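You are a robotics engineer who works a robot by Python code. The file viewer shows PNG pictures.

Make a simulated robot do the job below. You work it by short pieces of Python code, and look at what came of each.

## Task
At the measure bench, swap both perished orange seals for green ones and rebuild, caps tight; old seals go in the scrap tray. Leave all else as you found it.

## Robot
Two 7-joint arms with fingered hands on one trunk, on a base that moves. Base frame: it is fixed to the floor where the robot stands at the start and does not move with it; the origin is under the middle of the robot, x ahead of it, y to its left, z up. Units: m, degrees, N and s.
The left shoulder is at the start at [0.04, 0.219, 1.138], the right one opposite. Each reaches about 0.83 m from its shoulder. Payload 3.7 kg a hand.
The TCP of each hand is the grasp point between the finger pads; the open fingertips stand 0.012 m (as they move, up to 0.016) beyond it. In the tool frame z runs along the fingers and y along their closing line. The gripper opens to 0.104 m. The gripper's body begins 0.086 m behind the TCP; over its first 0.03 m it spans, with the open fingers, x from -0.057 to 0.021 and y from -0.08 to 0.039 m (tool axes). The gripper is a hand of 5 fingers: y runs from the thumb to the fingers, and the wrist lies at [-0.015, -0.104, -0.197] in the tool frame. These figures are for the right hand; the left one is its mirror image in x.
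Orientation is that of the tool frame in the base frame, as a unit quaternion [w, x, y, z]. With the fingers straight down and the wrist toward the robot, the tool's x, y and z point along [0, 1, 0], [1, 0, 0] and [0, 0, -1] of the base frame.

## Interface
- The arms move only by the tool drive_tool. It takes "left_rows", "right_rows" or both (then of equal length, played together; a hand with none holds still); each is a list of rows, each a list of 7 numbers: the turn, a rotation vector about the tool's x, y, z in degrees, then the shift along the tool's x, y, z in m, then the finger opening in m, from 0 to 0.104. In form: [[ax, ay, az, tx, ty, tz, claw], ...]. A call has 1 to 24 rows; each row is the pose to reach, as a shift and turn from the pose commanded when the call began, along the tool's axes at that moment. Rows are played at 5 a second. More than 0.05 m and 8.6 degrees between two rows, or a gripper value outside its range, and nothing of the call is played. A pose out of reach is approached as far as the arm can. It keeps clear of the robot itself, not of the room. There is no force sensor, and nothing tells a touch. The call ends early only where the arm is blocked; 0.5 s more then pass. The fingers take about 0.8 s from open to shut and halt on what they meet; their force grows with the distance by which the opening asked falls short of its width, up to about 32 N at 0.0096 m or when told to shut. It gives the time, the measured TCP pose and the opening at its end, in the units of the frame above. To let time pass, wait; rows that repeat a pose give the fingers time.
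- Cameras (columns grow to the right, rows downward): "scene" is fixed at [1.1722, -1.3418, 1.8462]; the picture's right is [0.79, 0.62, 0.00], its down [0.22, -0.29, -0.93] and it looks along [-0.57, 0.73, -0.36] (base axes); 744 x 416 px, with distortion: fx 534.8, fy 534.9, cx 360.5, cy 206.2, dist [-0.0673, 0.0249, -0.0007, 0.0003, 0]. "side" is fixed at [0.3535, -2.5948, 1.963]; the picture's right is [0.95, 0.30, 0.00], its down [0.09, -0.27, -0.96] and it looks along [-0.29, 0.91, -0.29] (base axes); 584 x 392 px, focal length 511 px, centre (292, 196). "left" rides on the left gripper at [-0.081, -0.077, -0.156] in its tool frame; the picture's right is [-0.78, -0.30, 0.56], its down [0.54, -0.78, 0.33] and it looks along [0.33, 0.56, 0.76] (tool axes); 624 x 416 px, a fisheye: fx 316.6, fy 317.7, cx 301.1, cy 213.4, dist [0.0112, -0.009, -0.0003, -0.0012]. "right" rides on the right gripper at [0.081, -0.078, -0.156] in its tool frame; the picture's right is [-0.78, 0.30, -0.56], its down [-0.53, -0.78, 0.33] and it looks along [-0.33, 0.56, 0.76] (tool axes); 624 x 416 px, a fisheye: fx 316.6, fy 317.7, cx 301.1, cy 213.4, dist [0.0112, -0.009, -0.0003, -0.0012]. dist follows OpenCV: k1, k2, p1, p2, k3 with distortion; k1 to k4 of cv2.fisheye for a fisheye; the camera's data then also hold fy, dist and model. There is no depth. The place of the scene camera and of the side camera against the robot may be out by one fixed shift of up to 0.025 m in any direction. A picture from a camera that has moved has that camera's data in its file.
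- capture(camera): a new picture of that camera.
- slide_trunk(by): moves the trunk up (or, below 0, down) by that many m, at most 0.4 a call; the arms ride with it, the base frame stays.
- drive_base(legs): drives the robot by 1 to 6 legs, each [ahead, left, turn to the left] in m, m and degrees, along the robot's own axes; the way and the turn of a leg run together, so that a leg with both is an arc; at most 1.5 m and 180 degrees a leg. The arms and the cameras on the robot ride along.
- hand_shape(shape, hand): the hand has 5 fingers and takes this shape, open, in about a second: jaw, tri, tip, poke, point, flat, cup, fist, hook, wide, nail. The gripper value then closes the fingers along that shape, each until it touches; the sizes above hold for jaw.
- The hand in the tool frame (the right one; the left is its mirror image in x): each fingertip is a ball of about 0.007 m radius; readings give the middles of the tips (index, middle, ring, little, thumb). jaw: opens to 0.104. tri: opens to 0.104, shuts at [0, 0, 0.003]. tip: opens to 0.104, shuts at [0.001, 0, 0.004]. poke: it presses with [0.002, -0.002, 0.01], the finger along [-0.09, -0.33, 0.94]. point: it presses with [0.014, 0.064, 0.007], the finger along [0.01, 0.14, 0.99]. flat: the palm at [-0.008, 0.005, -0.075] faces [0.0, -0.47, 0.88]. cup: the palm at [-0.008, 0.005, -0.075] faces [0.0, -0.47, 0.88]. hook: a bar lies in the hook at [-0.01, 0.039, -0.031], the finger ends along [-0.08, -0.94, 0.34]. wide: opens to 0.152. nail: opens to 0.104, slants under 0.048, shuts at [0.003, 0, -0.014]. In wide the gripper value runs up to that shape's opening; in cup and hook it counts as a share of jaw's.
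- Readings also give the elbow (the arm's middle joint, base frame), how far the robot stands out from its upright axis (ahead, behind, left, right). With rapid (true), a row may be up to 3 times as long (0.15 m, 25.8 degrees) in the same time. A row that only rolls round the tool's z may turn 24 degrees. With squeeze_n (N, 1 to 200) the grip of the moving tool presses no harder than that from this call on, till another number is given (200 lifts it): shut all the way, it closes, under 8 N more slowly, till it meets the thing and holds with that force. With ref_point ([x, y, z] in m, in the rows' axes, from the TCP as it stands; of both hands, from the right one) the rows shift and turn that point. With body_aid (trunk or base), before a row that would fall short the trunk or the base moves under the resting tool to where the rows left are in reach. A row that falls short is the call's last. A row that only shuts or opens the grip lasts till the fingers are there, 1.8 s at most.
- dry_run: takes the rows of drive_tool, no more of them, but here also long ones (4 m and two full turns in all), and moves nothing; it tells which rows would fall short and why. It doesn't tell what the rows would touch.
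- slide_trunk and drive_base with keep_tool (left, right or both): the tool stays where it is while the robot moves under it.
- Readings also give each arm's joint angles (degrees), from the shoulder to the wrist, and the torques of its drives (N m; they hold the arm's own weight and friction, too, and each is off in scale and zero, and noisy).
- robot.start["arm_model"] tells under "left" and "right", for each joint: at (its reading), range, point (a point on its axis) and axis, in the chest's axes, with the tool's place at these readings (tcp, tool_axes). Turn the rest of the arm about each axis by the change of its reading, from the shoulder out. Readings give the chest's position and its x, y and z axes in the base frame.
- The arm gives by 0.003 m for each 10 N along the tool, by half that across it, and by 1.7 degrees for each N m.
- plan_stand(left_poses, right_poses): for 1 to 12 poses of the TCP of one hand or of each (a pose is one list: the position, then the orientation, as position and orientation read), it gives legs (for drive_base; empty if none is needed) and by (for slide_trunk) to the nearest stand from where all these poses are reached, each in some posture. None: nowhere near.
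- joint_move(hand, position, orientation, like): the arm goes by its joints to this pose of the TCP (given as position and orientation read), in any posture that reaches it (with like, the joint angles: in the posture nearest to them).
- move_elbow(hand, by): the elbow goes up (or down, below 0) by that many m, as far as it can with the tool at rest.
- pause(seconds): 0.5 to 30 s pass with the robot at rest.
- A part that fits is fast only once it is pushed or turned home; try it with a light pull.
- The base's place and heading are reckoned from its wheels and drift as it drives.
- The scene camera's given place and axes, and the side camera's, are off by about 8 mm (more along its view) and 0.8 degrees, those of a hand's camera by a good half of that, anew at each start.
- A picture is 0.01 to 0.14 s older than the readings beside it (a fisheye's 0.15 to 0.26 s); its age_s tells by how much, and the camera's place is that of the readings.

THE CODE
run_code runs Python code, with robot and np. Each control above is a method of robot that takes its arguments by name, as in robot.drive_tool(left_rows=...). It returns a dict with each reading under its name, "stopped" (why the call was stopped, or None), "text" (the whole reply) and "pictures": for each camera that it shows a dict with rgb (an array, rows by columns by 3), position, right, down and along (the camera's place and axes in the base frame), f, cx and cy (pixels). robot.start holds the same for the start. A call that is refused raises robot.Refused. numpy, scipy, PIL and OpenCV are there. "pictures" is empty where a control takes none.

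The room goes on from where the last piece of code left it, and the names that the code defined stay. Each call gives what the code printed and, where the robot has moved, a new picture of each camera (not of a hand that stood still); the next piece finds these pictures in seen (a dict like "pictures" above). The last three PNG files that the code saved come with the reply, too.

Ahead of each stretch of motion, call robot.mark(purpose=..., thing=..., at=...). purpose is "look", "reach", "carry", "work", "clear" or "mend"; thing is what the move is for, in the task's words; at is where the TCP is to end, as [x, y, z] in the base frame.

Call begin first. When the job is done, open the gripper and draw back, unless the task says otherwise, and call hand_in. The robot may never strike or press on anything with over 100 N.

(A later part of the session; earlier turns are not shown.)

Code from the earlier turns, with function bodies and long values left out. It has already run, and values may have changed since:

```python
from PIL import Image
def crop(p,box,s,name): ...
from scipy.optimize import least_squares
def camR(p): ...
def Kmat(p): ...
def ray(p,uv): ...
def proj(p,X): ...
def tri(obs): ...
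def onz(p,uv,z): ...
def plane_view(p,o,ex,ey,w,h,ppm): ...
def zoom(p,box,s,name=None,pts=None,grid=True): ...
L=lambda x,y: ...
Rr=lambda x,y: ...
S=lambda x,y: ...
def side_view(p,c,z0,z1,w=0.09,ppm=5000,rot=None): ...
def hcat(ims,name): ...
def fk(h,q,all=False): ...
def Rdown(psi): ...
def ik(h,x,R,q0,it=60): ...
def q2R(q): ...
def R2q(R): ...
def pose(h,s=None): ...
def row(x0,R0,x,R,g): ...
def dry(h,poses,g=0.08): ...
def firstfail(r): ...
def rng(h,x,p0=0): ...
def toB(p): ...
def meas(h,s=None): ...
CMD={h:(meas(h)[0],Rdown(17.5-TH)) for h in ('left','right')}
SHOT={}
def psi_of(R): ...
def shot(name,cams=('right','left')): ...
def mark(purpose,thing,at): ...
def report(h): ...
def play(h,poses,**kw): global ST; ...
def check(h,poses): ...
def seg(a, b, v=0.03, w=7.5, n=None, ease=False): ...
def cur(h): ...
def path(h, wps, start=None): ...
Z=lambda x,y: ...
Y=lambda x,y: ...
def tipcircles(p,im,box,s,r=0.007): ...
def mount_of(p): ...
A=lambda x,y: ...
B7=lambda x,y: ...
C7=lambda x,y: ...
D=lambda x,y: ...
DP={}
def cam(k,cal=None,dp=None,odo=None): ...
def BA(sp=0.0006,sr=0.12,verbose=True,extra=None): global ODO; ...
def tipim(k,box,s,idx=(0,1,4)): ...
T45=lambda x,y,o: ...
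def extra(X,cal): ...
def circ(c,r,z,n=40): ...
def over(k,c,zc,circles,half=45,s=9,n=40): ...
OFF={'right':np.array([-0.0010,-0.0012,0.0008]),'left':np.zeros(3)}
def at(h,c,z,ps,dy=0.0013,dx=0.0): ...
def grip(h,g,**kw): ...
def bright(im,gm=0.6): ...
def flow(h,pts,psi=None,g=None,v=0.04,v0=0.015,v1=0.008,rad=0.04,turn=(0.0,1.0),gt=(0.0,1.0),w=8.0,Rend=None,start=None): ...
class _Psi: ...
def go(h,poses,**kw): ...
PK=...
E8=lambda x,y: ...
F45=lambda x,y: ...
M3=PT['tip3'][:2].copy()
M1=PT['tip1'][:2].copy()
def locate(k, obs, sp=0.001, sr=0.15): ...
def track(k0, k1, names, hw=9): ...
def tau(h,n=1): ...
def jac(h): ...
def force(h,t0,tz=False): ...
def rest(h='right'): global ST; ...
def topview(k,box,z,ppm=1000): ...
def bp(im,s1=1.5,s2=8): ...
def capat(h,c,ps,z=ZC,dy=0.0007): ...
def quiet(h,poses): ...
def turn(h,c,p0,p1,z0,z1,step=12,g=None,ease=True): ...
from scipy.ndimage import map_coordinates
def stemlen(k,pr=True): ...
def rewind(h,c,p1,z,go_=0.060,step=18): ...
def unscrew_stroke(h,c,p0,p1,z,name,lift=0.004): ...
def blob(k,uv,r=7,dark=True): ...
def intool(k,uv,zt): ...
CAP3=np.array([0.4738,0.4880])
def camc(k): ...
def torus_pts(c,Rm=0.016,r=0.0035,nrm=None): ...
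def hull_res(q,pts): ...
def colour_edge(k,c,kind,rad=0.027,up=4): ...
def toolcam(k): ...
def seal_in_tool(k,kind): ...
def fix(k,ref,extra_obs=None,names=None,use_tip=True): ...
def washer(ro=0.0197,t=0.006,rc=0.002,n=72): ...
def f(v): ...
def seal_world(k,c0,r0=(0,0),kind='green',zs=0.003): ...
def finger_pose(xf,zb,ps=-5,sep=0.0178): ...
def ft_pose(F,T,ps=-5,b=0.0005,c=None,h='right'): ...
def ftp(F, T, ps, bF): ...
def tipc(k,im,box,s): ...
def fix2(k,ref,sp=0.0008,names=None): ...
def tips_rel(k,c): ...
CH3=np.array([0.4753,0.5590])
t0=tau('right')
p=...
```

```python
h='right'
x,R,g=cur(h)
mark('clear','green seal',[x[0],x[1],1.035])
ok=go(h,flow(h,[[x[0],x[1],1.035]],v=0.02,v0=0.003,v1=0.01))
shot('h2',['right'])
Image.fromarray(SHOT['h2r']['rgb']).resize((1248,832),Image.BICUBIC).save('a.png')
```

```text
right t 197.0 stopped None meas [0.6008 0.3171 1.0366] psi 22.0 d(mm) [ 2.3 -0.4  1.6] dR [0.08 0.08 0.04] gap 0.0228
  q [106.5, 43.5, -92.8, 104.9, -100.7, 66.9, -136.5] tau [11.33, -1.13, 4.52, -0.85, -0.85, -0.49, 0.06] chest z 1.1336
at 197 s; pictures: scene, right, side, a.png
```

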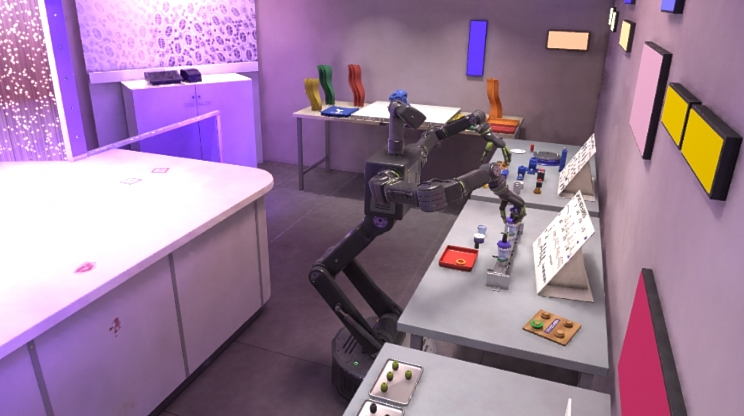

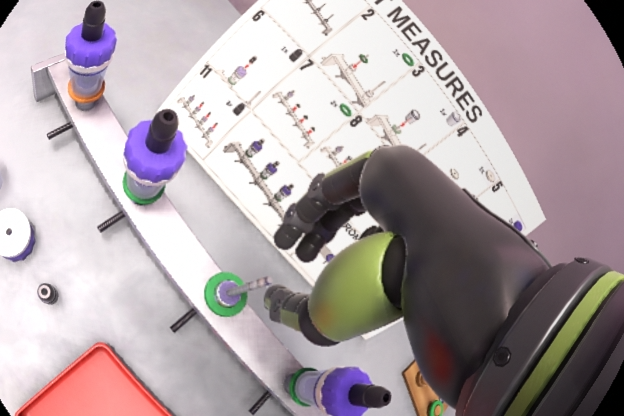

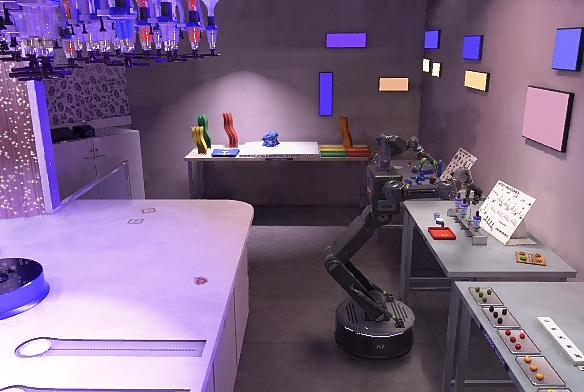

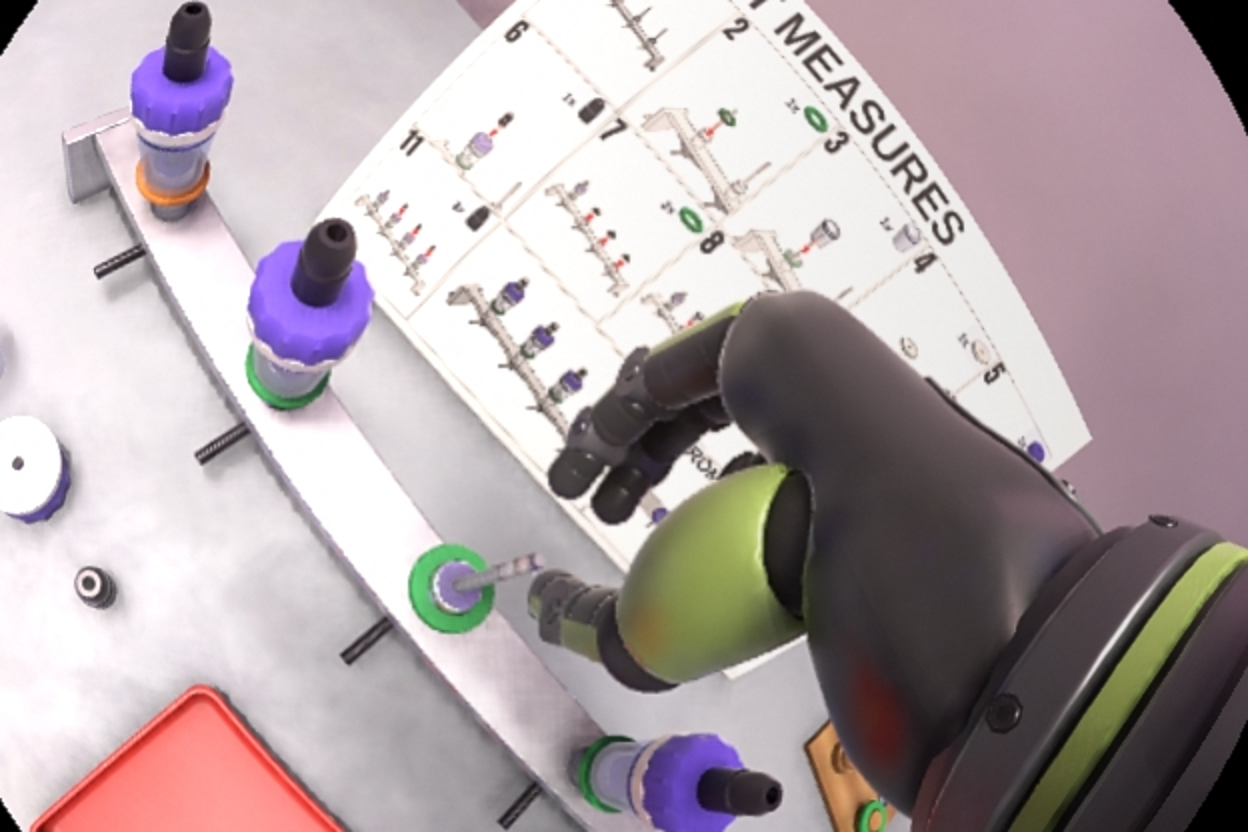

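```python
shot('h2',['right'])
x_,R_=fix2('h2r','a1r')
c=np.array([0.5985,0.3158])
seal_world('h2r',np.r_[c,0.928])
hcat([over('h2r',c,0.94,None,half=40,s=9),over('h2r',c,0.94,[(0.0194,0.928),(0.0117,0.937),(0.003,1.0095)],half=40,s=9)],'a.png')
print(CH3,CAP3,PK,M3,M1)
print([k for k in SHOT])
```

```text
h2r 5 true [0.6007 0.317  1.0359] true-cmd [ 2.2 -0.6  0.9]
h2r centre [0.5983 0.3153 0.9288] off(mm) [-0.2 -0.5] tilt 3.8 high side azimuth 11 res 0.19
[0.4753 0.559 ] [0.4738 0.488 ] {'spout': array([0.475, 0.42 ]), 'cap': array([0.475, 0.49 ]), 'chamber': array([0.475, 0.56 ]), 'disc': array([0.475, 0.63 ])} [0.5989 0.3159] [0.6053 0.5568]
['s1r', 's1l', 'a1r', 'a2r', 's0l', 's0r', 'a3r', 'a4r', 'a5r', 'a6r', 'a7r', 'a8r', 'a9r', 'a10r', 'a11r', 'b1r', 'b2r', 'b3r', 'b4r', 'b5r', 'b6r', 'b7r', 'b8r', 'c5r', 'c6r', 'c7r', 'd1r', 'd2r', 'd3r', 'd4r', 'd5r', 'd6r', 'd7r', 'e1r', 'e2r', 'e3r', 'e4r', 'e5r', 'f1r', 'f2r', 'f3r', 'f4r', 'g1r', 'g2r', 'g3r', 'g4r', 'g5r', 'g6r', 'g7r', 'g8r', 'g9r', 'g10r', 'g11r', 'g12r', 'g13r', 'g14r', 'g15r', 'g16r', 'g17r', 'h1r', 'g18r', 'g19r', 'g20r', 'h0r', 'h2r']
at 197 s; pictures: a.png
```

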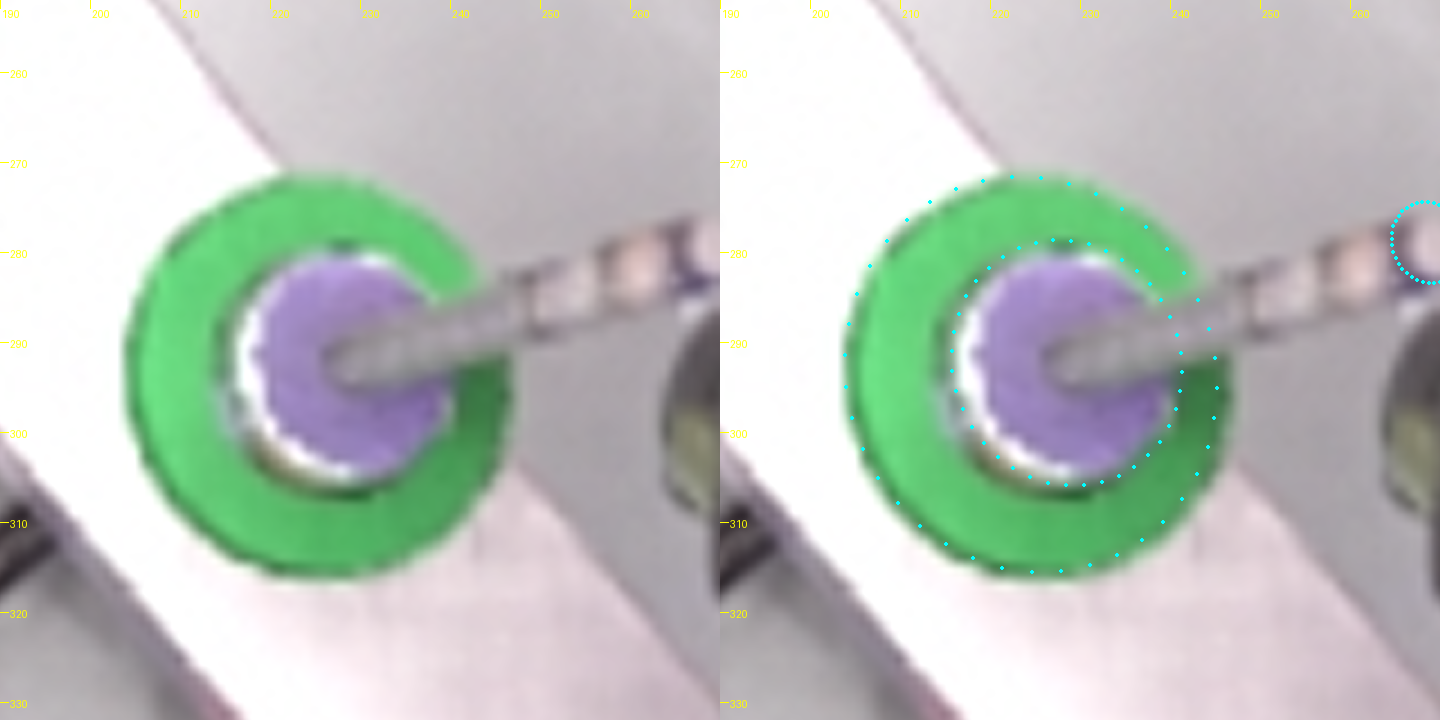

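```python
for k in ['e1r','e2r','e3r','e4r','e5r','f1r','h1r']:
    print(k,SHOT[k]['cmd'][0],psi_of(SHOT[k]['cmd'][1]),DP.get(k),SHOT[k]['tips'][[0,1,4]].tolist())
hcat([zoom(SHOT[k],(230,200,360,330),4) for k in ['e1r','e2r','e3r']],'a.png')
hcat([zoom(SHOT[k],(200,200,330,330),4) for k in ['e4r','e5r','h1r']],'b.png')
```

```text
e1r [0.5989 0.316  0.9604] -20.00000000000001 None [[0.0088, 0.0356, 0.0034], [-0.0087, 0.0355, 0.0034], [0.0004, -0.0372, 0.0026]]
e2r [0.5989 0.316  0.9604] -20.00000000000001 None [[0.0093, 0.0215, 0.0047], [-0.0086, 0.0206, 0.0041], [-0.0002, -0.0265, 0.003]]
e3r [0.5989 0.316  1.0504] -20.00000000000001 None [[0.0093, 0.0202, 0.0039], [-0.0086, 0.0206, 0.0041], [-0.0002, -0.0265, 0.003]]
e4r [0.4754 0.5608 0.8797] -20.00000000000001 None [[0.0089, 0.0212, 0.0044], [-0.0089, 0.0195, 0.0029], [0.0006, -0.0258, 0.0028]]
e5r [0.4754 0.5608 0.8897] -20.00000000000001 None [[0.0088, 0.0359, 0.0043], [-0.0093, 0.0357, 0.0037], [-0.0003, -0.0378, 0.0029]]
f1r [0.5987 0.3171 0.9329] -35.0 [ 0.0009  0.0002 -0.0006  0.0002  0.0001 -0.0002] [[0.009, 0.0344, 0.0043], [-0.0092, 0.0351, 0.0034], [-0.0005, -0.0363, 0.0027]]
h1r [0.4754 0.5599 0.895 ] -20.0 [-0.0005 -0.0011  0.0001  0.0001  0.0009  0.0023] [[0.0086, 0.0367, 0.0039], [-0.0099, 0.0368, 0.0045], [0.0001, -0.038, 0.0031]]
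at 197 s; pictures: a.png, b.png
```

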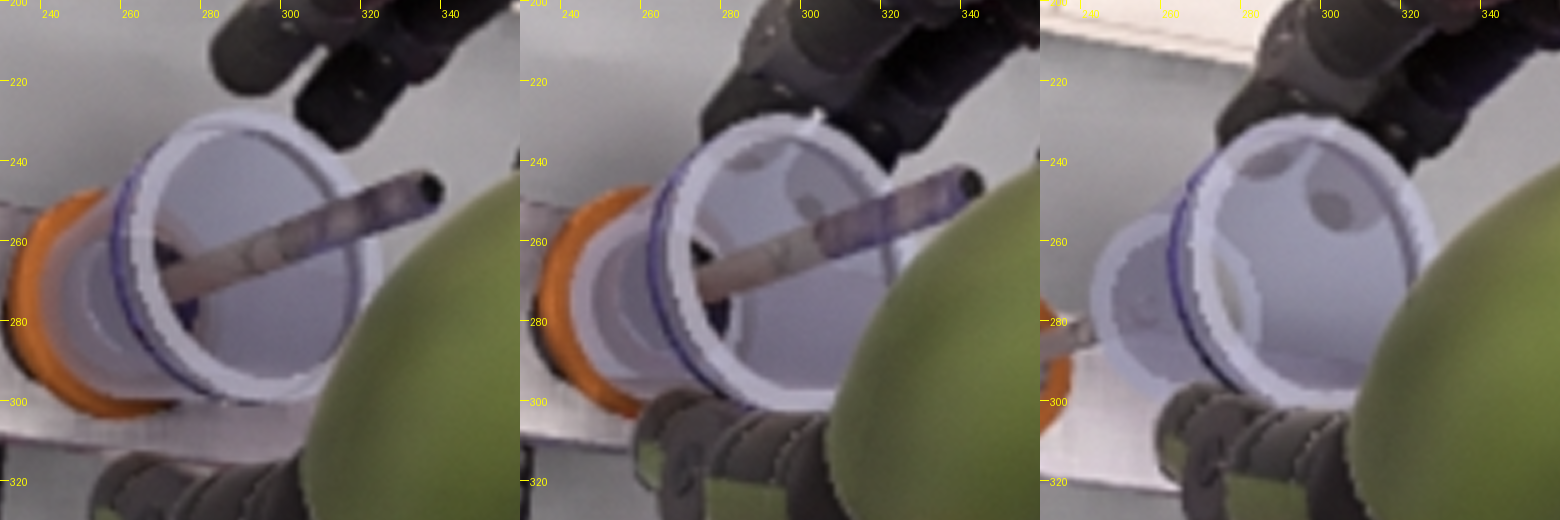

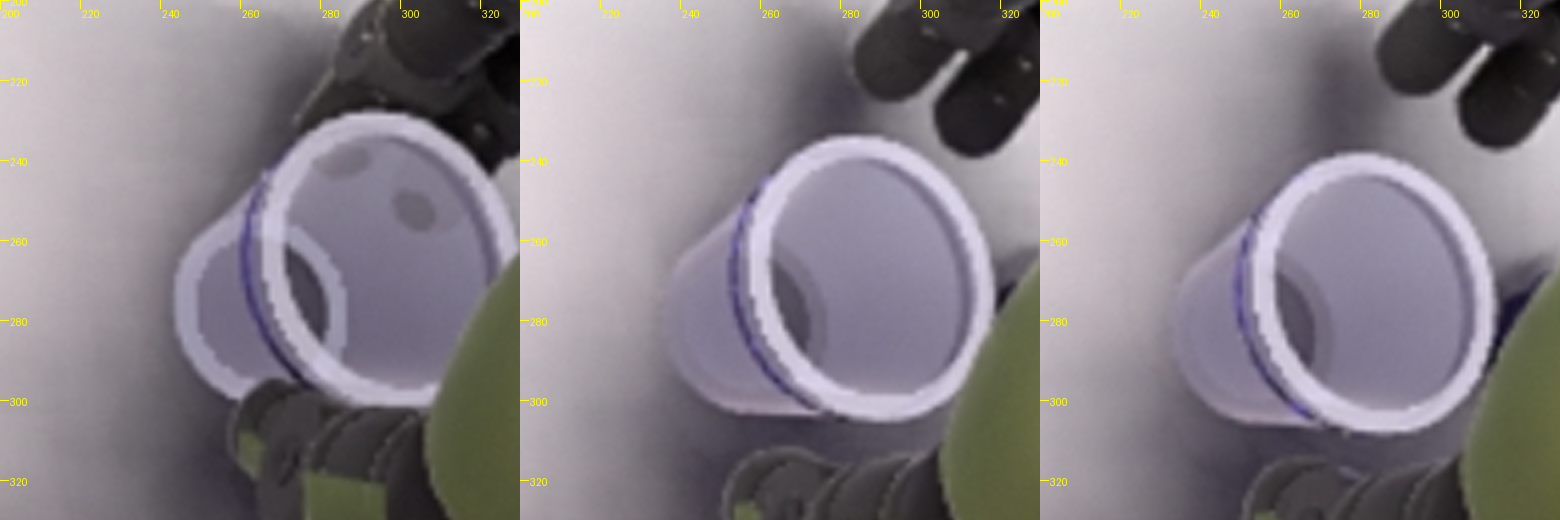

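```python
def tcirc(c,r,n=48,ax=(0,0,1)):
    ax=np.array(ax,float); ax/=np.linalg.norm(ax); e1=np.cross([0,1,0],ax); e1/=np.linalg.norm(e1); e2=np.cross(ax,e1)
    a=np.linspace(0,2*np.pi,n,endpoint=False); return np.array(c)+r*(np.cos(a)[:,None]*e1+np.sin(a)[:,None]*e2)
def radial_edges(k,pts_fn,chan,sign,rng=3.0,skip=None):
    # subpixel edge near a projected curve; returns image points
    p=toolcam(k); q=proj(p,pts_fn); c=q.mean(0); out=[]
    im=chan(SHOT[k]['rgb'].astype(float))
    for i in range(len(q)):
        t=q[(i+1)%len(q)]-q[i-1]; n=np.array([t[1],-t[0]]); n/=np.linalg.norm(n)
        if n@(q[i]-c)<0: n=-n
        s=np.arange(-rng,rng+0.01,0.1); P=q[i]+s[:,None]*n
        v=map_coordinates(im,[P[:,1],P[:,0]],order=3); d=np.gradient(v)*sign*10; j=np.argmax(d)
        if 1<j<len(s)-2 and d[j]>8 and not (skip and skip(P[j])): out.append(P[j])
    return np.array(out)
def dist_curve(q,E):
    a=q; b=np.roll(q,-1,0); ab=b-a
    t=np.clip(((E[:,None]-a)*ab).sum(2)/(ab*ab).sum(1),0,1); D=E[:,None]-(a+t[...,None]*ab); dd=np.linalg.norm(D,axis=2); j=dd.argmin(1)
    cr=ab[j,0]*D[np.arange(len(E)),j,1]-ab[j,1]*D[np.arange(len(E)),j,0]
    return dd.min(1)*np.sign(cr)
def fit_ring(k,c0,r,sign=-1,chan=lambda im:im[...,1],fixr=True,skip=None,rng=3.0,sz=0.002):
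    c=np.array(c0,float); p=toolcam(k)
    for it in range(3):
        E=radial_edges(k,tcirc(c,r,72),chan,sign,rng=rng if it==0 else 2.0,skip=skip)
        f=lambda v:np.r_[dist_curve(proj(p,tcirc(v[:3],r if fixr else v[3],120)),E)/0.3,(v[2]-c0[2])/sz*5,(v[3]-r)*100]
        s=least_squares(f,np.r_[c,r],loss='soft_l1',x_scale=0.001); c=s.x[:3]
    print(k,'ring',(s.x*1000).round(2),'n',len(E),'res %.2f'%(np.median(abs(s.fun[:-2]))*0.3)); return s.x,E
ims=[]
for k,zt in [('h1r',0.0045),('e5r',-0.0008),('e3r',-0.0105)]:
    v,E=fit_ring(k,[0,-0.002,zt],0.020,fixr=False,sz=0.0002,rng=4)
    ims.append(zoom(toolcam(k),(225,220,335,320),5,pts=np.r_[tcirc(v[:3],v[3]),tcirc(v[:3]+[0,0,0.0405],0.016)]))
hcat(ims,'a.png')
```

```text
h1r ring [ 0.36 -2.57  4.5  21.  ] n 41 res 0.11
e5r ring [ 1.12 -1.36 -0.8  20.96] n 42 res 0.16
e3r ring [ -0.13  -0.2  -10.5   20.88] n 25 res 0.18
at 197 s; pictures: a.png
```

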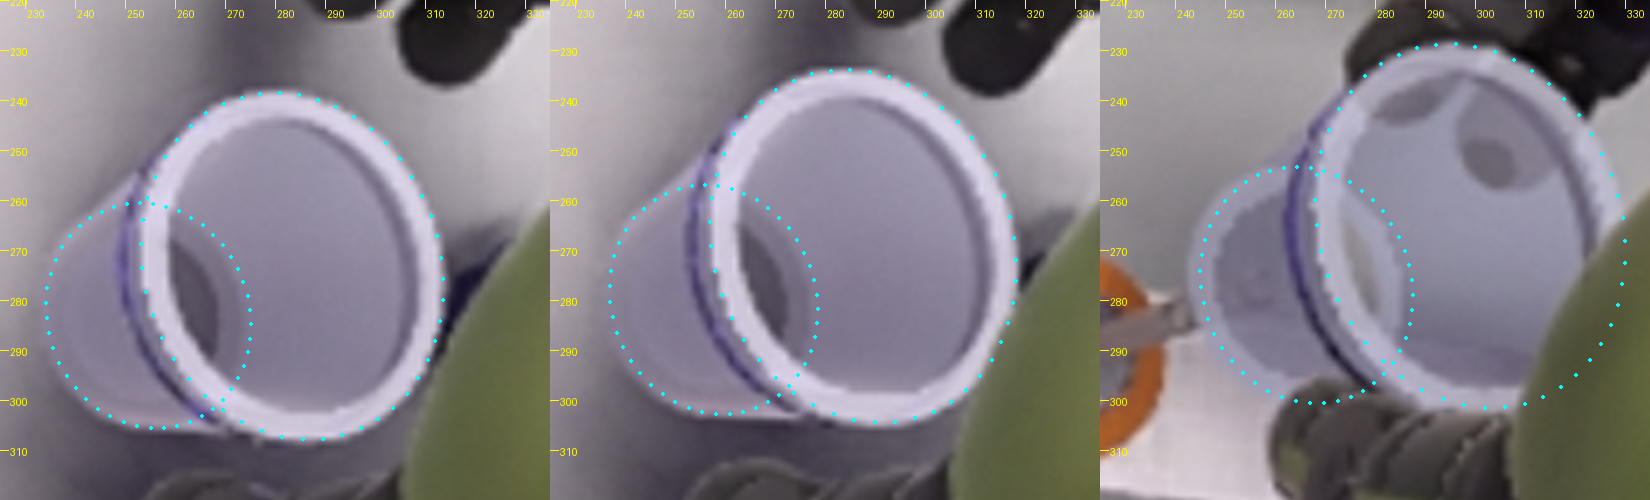

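```python
h='right'
tgt=np.array([0.4747,0.5612,0.8815])
mark('reach','clear chamber',tgt)
p=flow(h,[[0.50,0.40,1.02],[tgt[0],tgt[1],0.985],tgt],psi=-20,g=0.060,v=0.045,v0=0.012,v1=0.005,rad=0.06,turn=(0.05,0.7),gt=(0.15,0.6))
print(len(p))
if go(h,p):
    shot('h3',['right'])
    grip(h,0.0,squeeze_n=10)
    shot('h4',['right'])
hcat([zoom(SHOT[k],(225,200,345,330),5) for k in ['h3r','h4r']],'a.png')
```

```text
14
right t 200.2 stopped None meas [0.4751 0.5587 0.8815] psi -20.1 d(mm) [ 0.4 -2.5  0. ] dR [ 0.    0.26 -0.07] gap 0.0574
  q [87.5, -9.4, -97.4, 95.8, -123.5, 104.4, -56.8] tau [11.33, -0.45, 4.09, 0.34, -0.84, 0.53, 0.02] chest z 1.132
right t 201.7 stopped None meas [0.4748 0.5588 0.8819] psi -19.9 d(mm) [ 0.1 -2.4  0.4] dR [0.   0.26 0.09] gap 0.0336
  q [87.5, -9.5, -97.4, 95.9, -123.5, 104.4, -56.8] tau [10.82, 0.03, 3.93, 0.0, -1.02, 0.44, 0.04] chest z 1.1323
  tips [[0.0092, 0.0238, 0.0041], [-0.0092, 0.0218, 0.0038], [-0.0004, -0.025, 0.0035]]
at 202 s; pictures: scene, right, side, a.png
```

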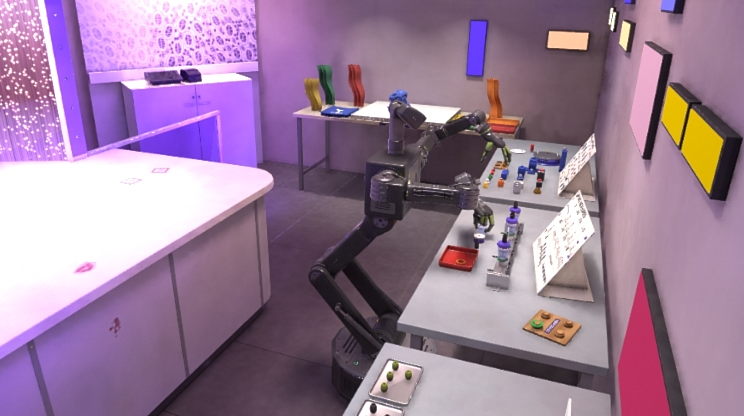

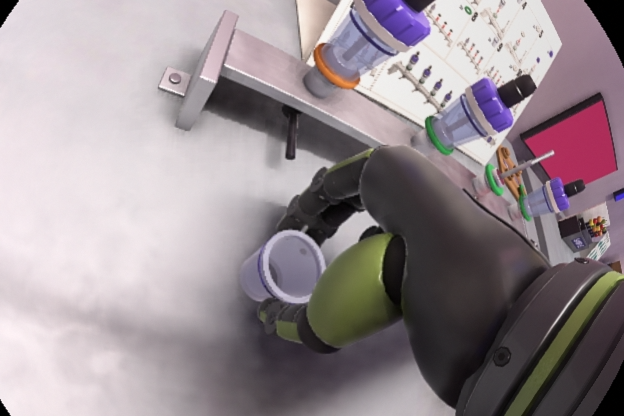

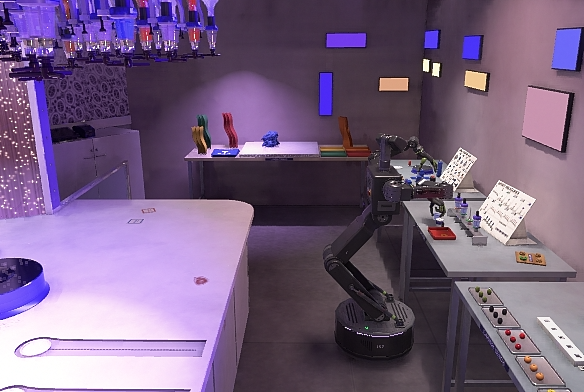

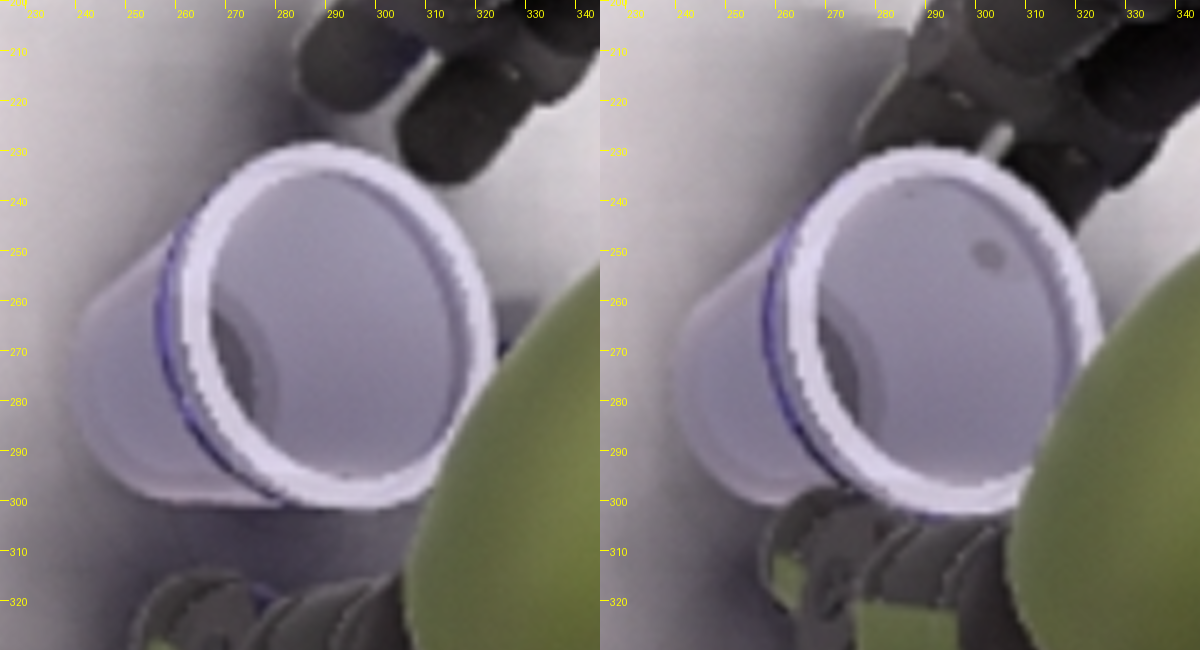

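```python
h='right'
M3=np.array([0.5985,0.3158])
OFF[h]=np.array([-0.0002,-0.0008,0.0004])
x=cur(h)[0]
tgt=at(h,M3,0.975,-20,dy=-0.001)
mark('carry','clear chamber',tgt)
p=flow(h,[[x[0],x[1],0.96],[0.515,0.43,1.06],[tgt[0],tgt[1],1.075],tgt],v=0.045,v0=0.008,v1=0.006,rad=0.04)
for q in p: print(q[0].round(3),end=' ')
if check(h,p):
    # the last part must be over the stem before the chamber's foot gets down to its top
    d=[(np.linalg.norm(q[0][:2]-tgt[:2]),q[0][2]) for q in p]; print([(round(a,4),round(b,3)) for a,b in d[-8:]])
```

```text
[0.475 0.561 0.894] [0.475 0.561 0.913] [0.475 0.559 0.94 ] [0.48  0.543 0.971] [0.49  0.512 0.997] [0.5   0.478 1.023] [0.512 0.444 1.048] [0.532 0.407 1.063] [0.556 0.374 1.067] [0.578 0.345 1.071] [0.595 0.322 1.061] [0.6   0.316 1.035] [0.6   0.316 1.013] [0.6   0.316 0.995] [0.6   0.316 0.983] [0.6   0.316 0.975] [(np.float64(0.0723), np.float64(1.067)), (np.float64(0.0358), np.float64(1.071)), (np.float64(0.007), np.float64(1.061)), (np.float64(0.0), np.float64(1.035)), (np.float64(0.0), np.float64(1.013)), (np.float64(0.0), np.float64(0.995)), (np.float64(0.0), np.float64(0.983)), (np.float64(0.0), np.float64(0.975))]
at 202 s; pictures: scene, side
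```

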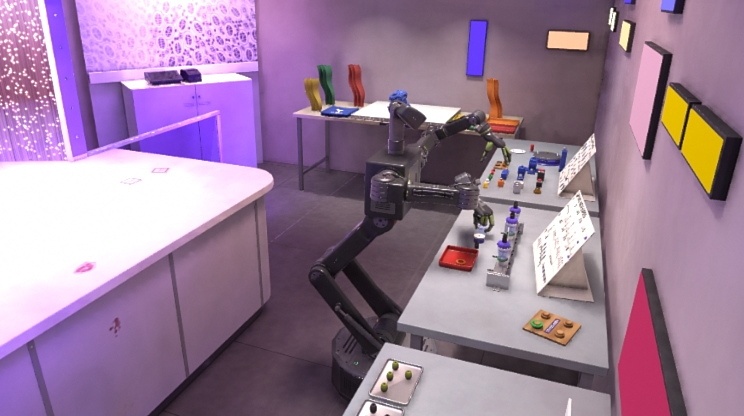

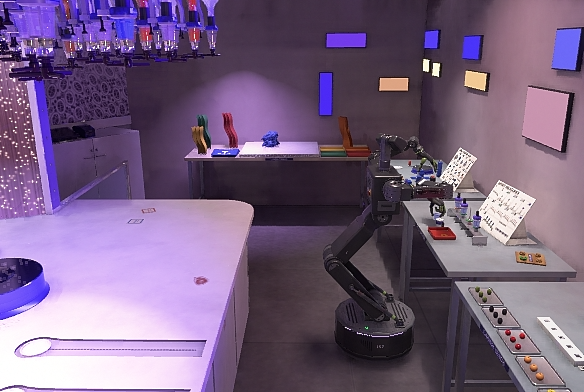

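```python
p1=flow(h,[[x[0],x[1],0.96],[0.515,0.43,1.06],[tgt[0],tgt[1],1.062],[tgt[0],tgt[1],1.048]],v=0.045,v0=0.008,v1=0.005,rad=0.04)
p2=flow(h,[tgt],v=0.02,v0=0.008,v1=0.005,start=p1[-1])
if go(h,p1+p2):
    rest(); shot('h5',['right'])
    fix2('h5r','a1r')
    zoom(SHOT['h5r'],(215,215,345,325),8,'a.png')
```

```text
right t 206.3 stopped None meas [0.6009 0.3161 0.9738] psi -19.9 d(mm) [ 1.3 -0.1 -0.8] dR [0.05 0.41 0.09] gap 0.0318
  q [103.9, 33.0, -99.5, 106.9, -116.2, 87.2, -85.3] tau [12.3, -0.44, 4.23, -0.56, -1.29, 0.09, 0.08] chest z 1.1313
right t 206.8 stopped None meas [0.6008 0.3163 0.9741] psi -19.9 d(mm) [ 1.2  0.  -0.5] dR [0.05 0.41 0.09] gap 0.0318
  q [103.9, 33.0, -99.5, 106.9, -116.2, 87.2, -85.3] tau [12.72, -0.12, 4.21, -0.98, -1.19, 0.13, 0.02] chest z 1.1313
h5r 7 true [0.5997 0.3163 0.9737] true-cmd [ 0.1  0.  -0.9]
at 207 s; pictures: scene, right, side, a.png
```

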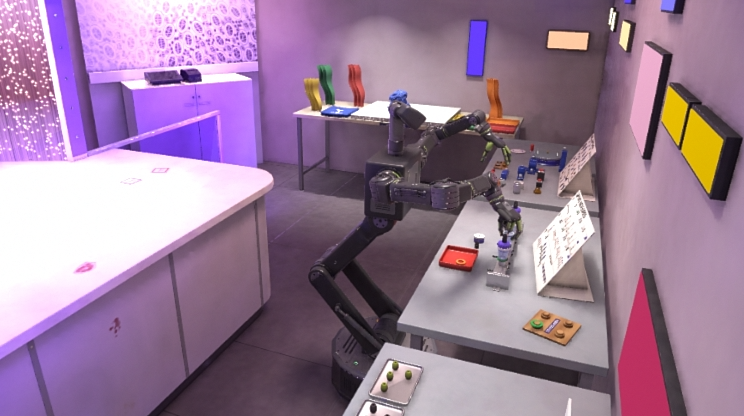

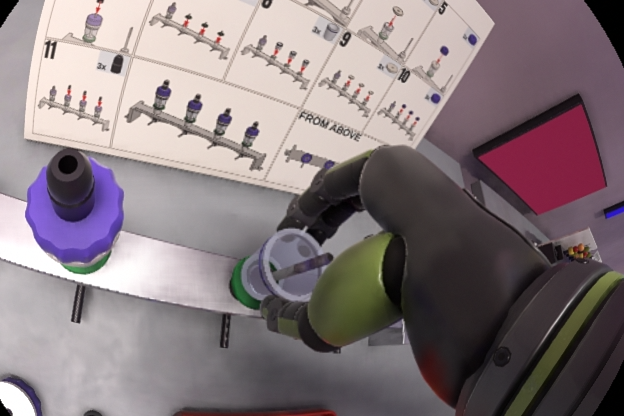

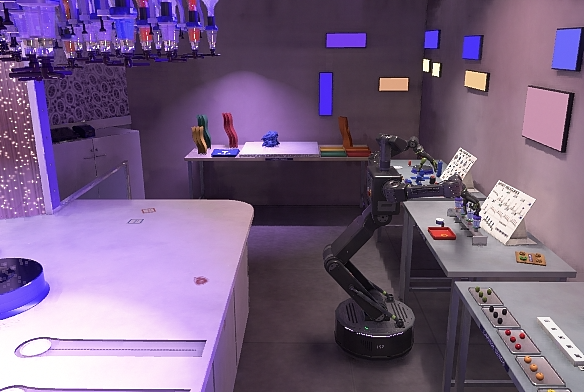

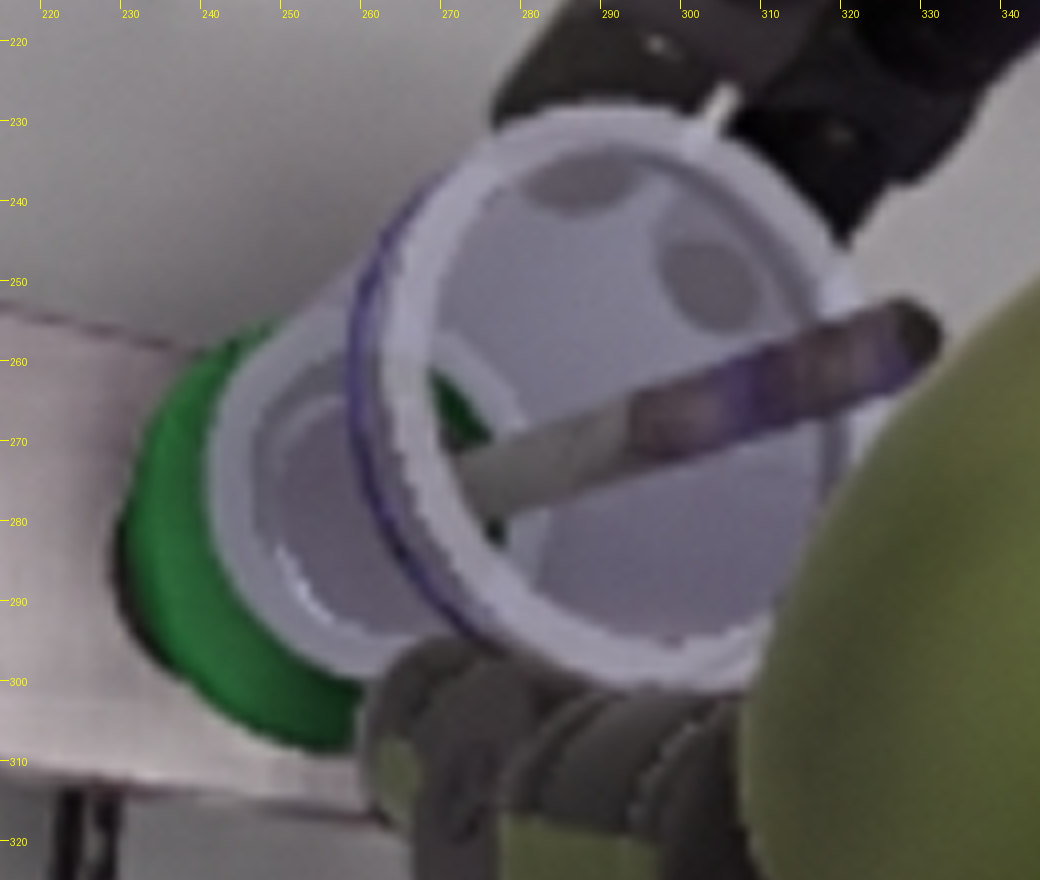

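```python
def gray(im): return im.mean(2)
# upright on the bench: calibrates the foot radius
v0,E=fit_ring('h3r',[0,-0.001,-0.0090],0.021,fixr=True,sz=0.004,rng=4,skip=lambda q:q[0]>316 and q[1]>268)
v1,E1=fit_ring('h5r',[0,-0.001,-0.0090],0.021,fixr=True,sz=0.004,rng=4,skip=lambda q:(q[0]>312 and q[1]>250) or q[0]<277)
blue=lambda im:im[...,2]
vb,Eb=fit_ring('h5r',v1[:3]+[0,0,0.0405],0.0162,sign=-1,chan=blue,fixr=False,sz=0.0001,rng=3,skip=lambda q:q[0]>261)
k='h5r'; x_,R_=cam(k)['tool']
print('foot in world',x_+R_@vb[:3],'top',x_+R_@v1[:3])
tip=blob(k,(329.5,256),r=6); print('stem tip',onz(cam(k),tip,1.0095))
ims=[zoom(toolcam('h3r'),(225,220,335,320),6,pts=np.r_[tcirc(v0[:3],0.021),tcirc(v0[:3]+[0,0,0.0405],0.0162)]),
     zoom(toolcam(k),(225,220,335,320),6,pts=np.r_[tcirc(v1[:3],0.021),tcirc(vb[:3],vb[3])]),
     zoom(cam(k),(225,220,335,320),6,pts=np.r_[circ(M3,0.0194,0.928),circ(M3,0.0117,0.937),circ(M3,0.003,1.0095,12)])]
hcat(ims,'a.png')
```

```text
h3r ring [ 2.65 -1.18 -8.37 21.  ] n 61 res 0.20
h5r ring [  2.4   -1.32 -10.76  21.  ] n 32 res 0.20
h5r ring [ 2.89 -1.61 29.74 15.92] n 32 res 0.20
foot in world [0.599  0.3195 0.944 ] top [0.5994 0.319  0.9845]
stem tip [0.598  0.3167 1.0095]
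at 207 s; pictures: a.png
```

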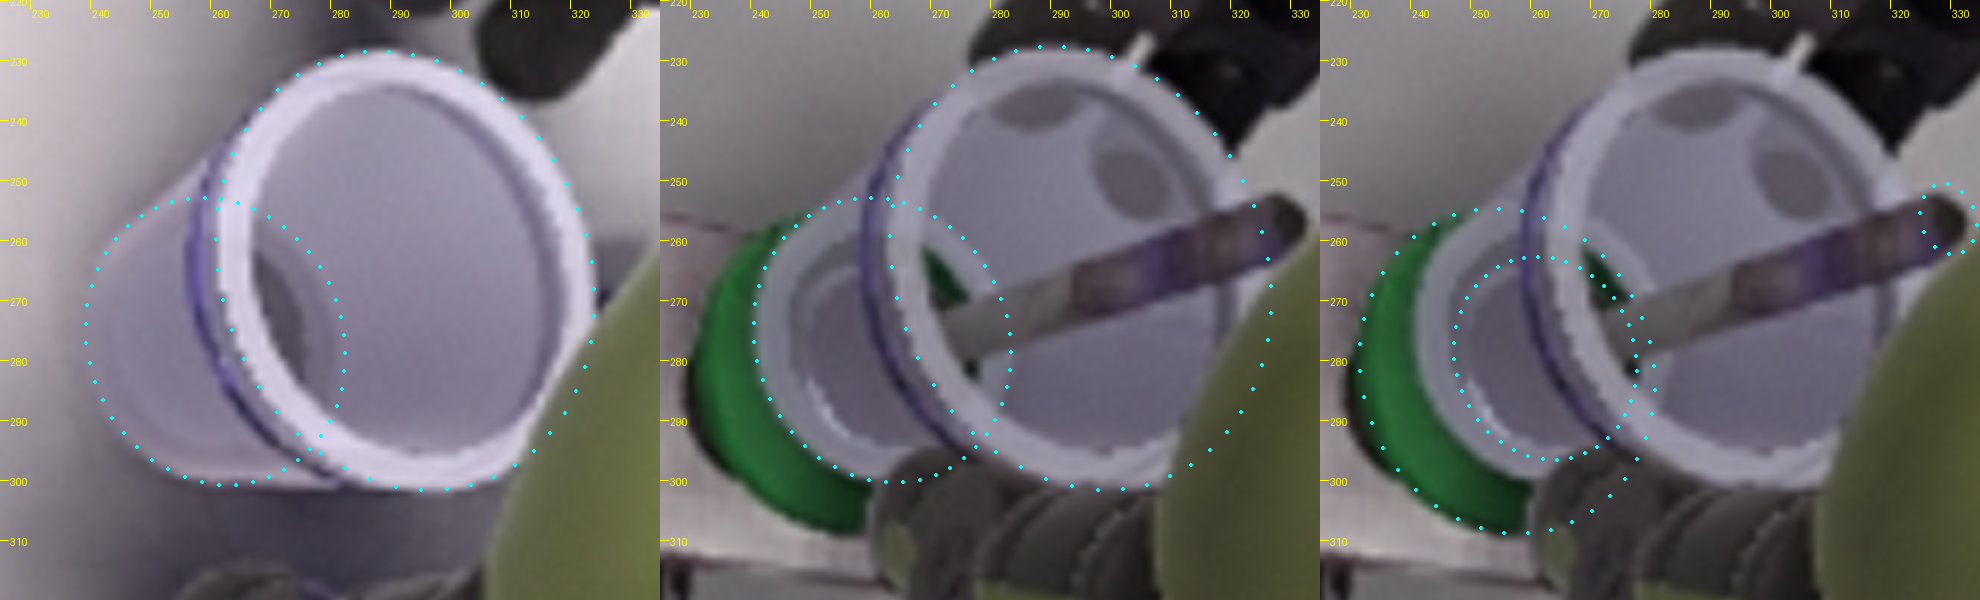

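```python
for k,zb,kind in [('e1r',None,'orange'),('e2r',None,'orange'),('h5r',0.0318,'green')]:
    if k!='h5r': fix2(k,'a1r')
    x_,R_=cam(k)['tool']
    if zb is None: zb=x_[2]-0.9315
    vb,Eb=fit_ring(k,[0.001,-0.001,zb],0.0161,sign=-1,chan=blue,fixr=False,sz=0.00001,rng=3,skip=lambda q:q[0]>261)
    vb2,Eb=fit_ring(k,[0.001,-0.001,zb],0.0161,sign=-1,chan=blue,fixr=True,sz=0.00001,rng=3,skip=lambda q:q[0]>261)
    ch=(lambda im:im[...,1]-im[...,0]) if kind=='green' else (lambda im:im[...,0]-im[...,2])
    c0=R_.T@(np.r_[M3,0.927]-x_)
    vs,Es=fit_ring(k,c0,0.0194,sign=-1,chan=ch,fixr=True,sz=0.00001,rng=3,skip=lambda q:q[0]>258)
    print('  foot',x_+R_@vb[:3],x_+R_@vb2[:3],'seal',x_+R_@vs[:3])
```

```text
e1r 7 true [0.5977 0.3138 0.9638] true-cmd [-1.2 -2.1  3.4]
e1r ring [ 2.66 -0.34 32.26 16.34] n 31 res 0.17
e1r ring [ 2.91 -0.55 32.26 16.1 ] n 31 res 0.18
e1r ring [ 3.11 -0.15 36.75 19.4 ] n 35 res 0.22
  foot [0.5983 0.3164 0.9315] [0.5982 0.3167 0.9315] seal [0.5987 0.3167 0.927 ]
e2r 7 true [0.5976 0.3143 0.9616] true-cmd [-1.4 -1.6  1.2]
e2r ring [ 1.45 -0.84 30.13 16.18] n 31 res 0.13
e2r ring [ 1.54 -0.88 30.13 16.1 ] n 30 res 0.11
e2r ring [ 2.1  -0.02 34.63 19.4 ] n 33 res 0.20
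  foot [0.5972 0.3159 0.9315] [0.5972 0.316  0.9315] seal [0.5982 0.3162 0.927 ]
h5r ring [ 2.11 -0.82 31.8  16.06] n 33 res 0.18
h5r ring [ 2.08 -0.78 31.8  16.1 ] n 33 res 0.19
h5r ring [-0.84 -0.67 46.74 19.4 ] n 33 res 0.22
  foot [0.5995 0.3185 0.9419] [0.5995 0.3185 0.9419] seal [0.5985 0.3157 0.927 ]
at 207 s; pictures: none, as the robot has not moved
```

```python
def chamber_off(k,c,zb,kind='green',ref='a1r',umax=261):
    x_,R_=fix2(k,ref)
    vb,Eb=fit_ring(k,[0.002,-0.001,zb],0.0161,sign=-1,chan=blue,fixr=True,sz=0.00001,rng=3,skip=lambda q:q[0]>umax)
    ch=(lambda im:im[...,1]-im[...,0])
    vs,Es=fit_ring(k,R_.T@(np.r_[c,0.927]-x_),0.0194,sign=-1,chan=ch,fixr=True,sz=0.00001,rng=3,skip=lambda q:q[0]>umax-3)
    f,s=x_+R_@vb[:3],x_+R_@vs[:3]; print('  foot',f,'seal',s,'foot-seal mm',((f-s)[:2]*1000).round(1)); return f,s
x,R,g=cur(h)
t2=x+[-0.0012,-0.0028,-0.0025]
play(h,seg((x,R,g),(t2,R,g),n=2))
rest(); shot('h6',['right']); f,s=chamber_off('h6r',M3,0.0318)
zoom(SHOT['h6r'],(215,215,345,325),8,'a.png')
```

```text
right t 207.6 stopped None meas [0.5992 0.3126 0.9711] psi -19.9 d(mm) [ 0.8 -0.9 -1. ] dR [0.   0.26 0.09] gap 0.0318
  q [103.7, 33.6, -99.7, 107.6, -116.5, 87.0, -85.1] tau [11.98, 0.39, 4.15, -0.68, -1.24, 0.15, 0.07] chest z 1.1313
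right t 208.1 stopped None meas [0.5992 0.3125 0.9711] psi -19.9 d(mm) [ 0.8 -1.  -1. ] dR [0.05 0.41 0.09] gap 0.0318
  q [103.7, 33.6, -99.7, 107.6, -116.5, 87.0, -85.1] tau [12.28, -0.17, 4.2, -0.84, -1.16, 0.12, 0.03] chest z 1.1313
h6r 7 true [0.5982 0.313  0.9711] true-cmd [-0.3 -0.4 -1. ]
h6r ring [ 2.13 -0.74 31.8  16.1 ] n 33 res 0.18
h6r ring [ 2.6  -0.2  44.13 19.4 ] n 38 res 0.25
  foot [0.598  0.3153 0.9393] seal [0.5986 0.3156 0.927 ] foot-seal mm [-0.6 -0.3]
at 208 s; pictures: scene, right, side, a.png
```

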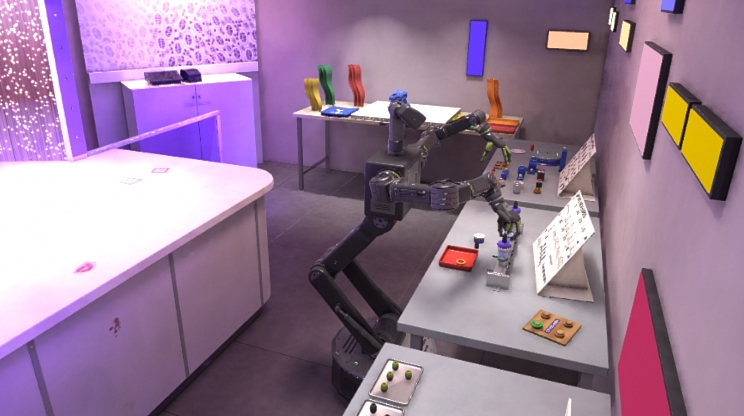

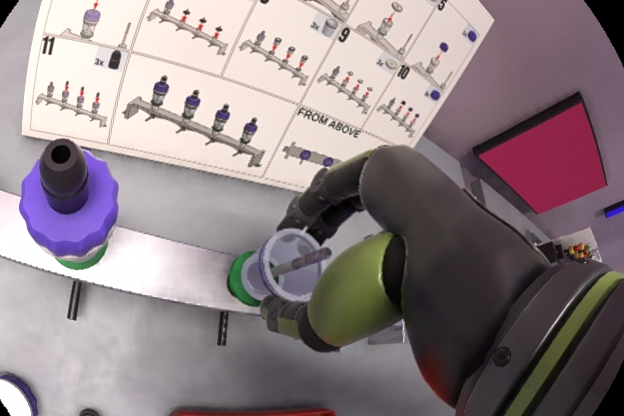

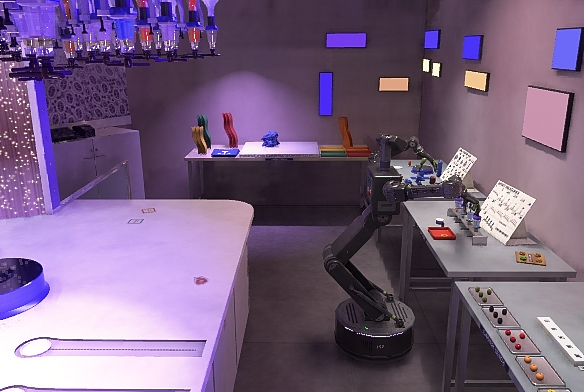

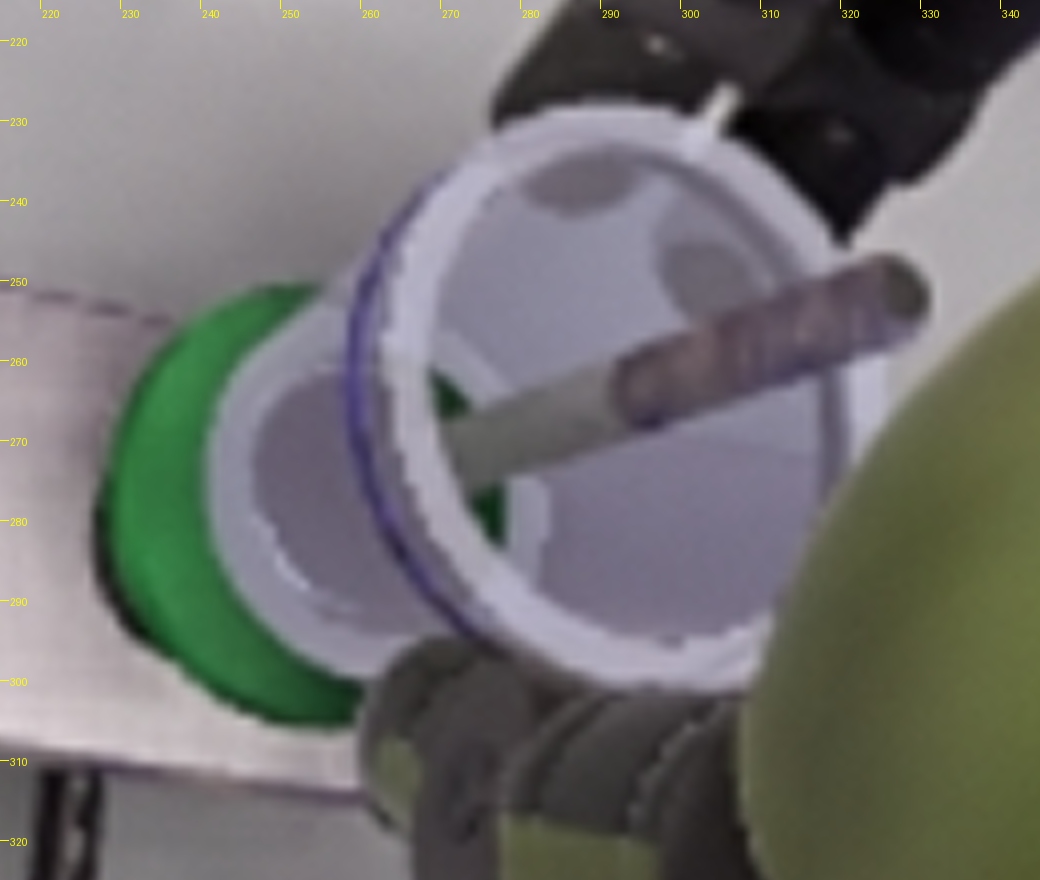

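```python
x,R,g=cur(h)
play(h,seg((x,R,g),(x+[0.0002,0.0001,-0.005],R,g),n=4))
dz=meas(h)[0][2]-CMD[h][0][2]
if dz<0.0003:
    x,R,g=cur(h); play(h,seg((x,R,g),(x+[0,0,-0.0032],R,g),n=2))
rest(); shot('h7',['right']); f,s=chamber_off('h7r',M3,0.0318)
zoom(SHOT['h7r'],(215,215,345,325),8,'a.png')
```

```text
right t 209.1 stopped None meas [0.5988 0.3122 0.9684] psi -19.9 d(mm) [ 0.2 -1.4  1.3] dR [0.05 0.41 0.09] gap 0.0319
  q [103.4, 33.8, -99.9, 107.7, -116.9, 86.7, -85.0] tau [11.98, 0.58, 4.03, -1.01, -1.37, 0.19, 0.0] chest z 1.1313
right t 209.6 stopped None meas [0.599  0.312  0.9684] psi -19.9 d(mm) [ 0.3 -1.5  1.3] dR [0.05 0.41 0.09] gap 0.0318
  q [103.4, 33.8, -99.9, 107.7, -116.9, 86.7, -85.1] tau [12.09, 0.57, 4.12, -1.16, -1.44, 0.18, -0.04] chest z 1.1313
h7r 7 true [0.5982 0.3125 0.9681] true-cmd [-0.5 -1.   1. ]
h7r ring [ 3.13 -0.86 31.8  16.1 ] n 34 res 0.11
h7r ring [ 3.01 -0.69 41.1  19.4 ] n 36 res 0.18
  foot [0.5982 0.3158 0.9363] seal [0.5983 0.3156 0.927 ] foot-seal mm [-0.1  0.2]
at 210 s; pictures: scene, right, side, a.png
```

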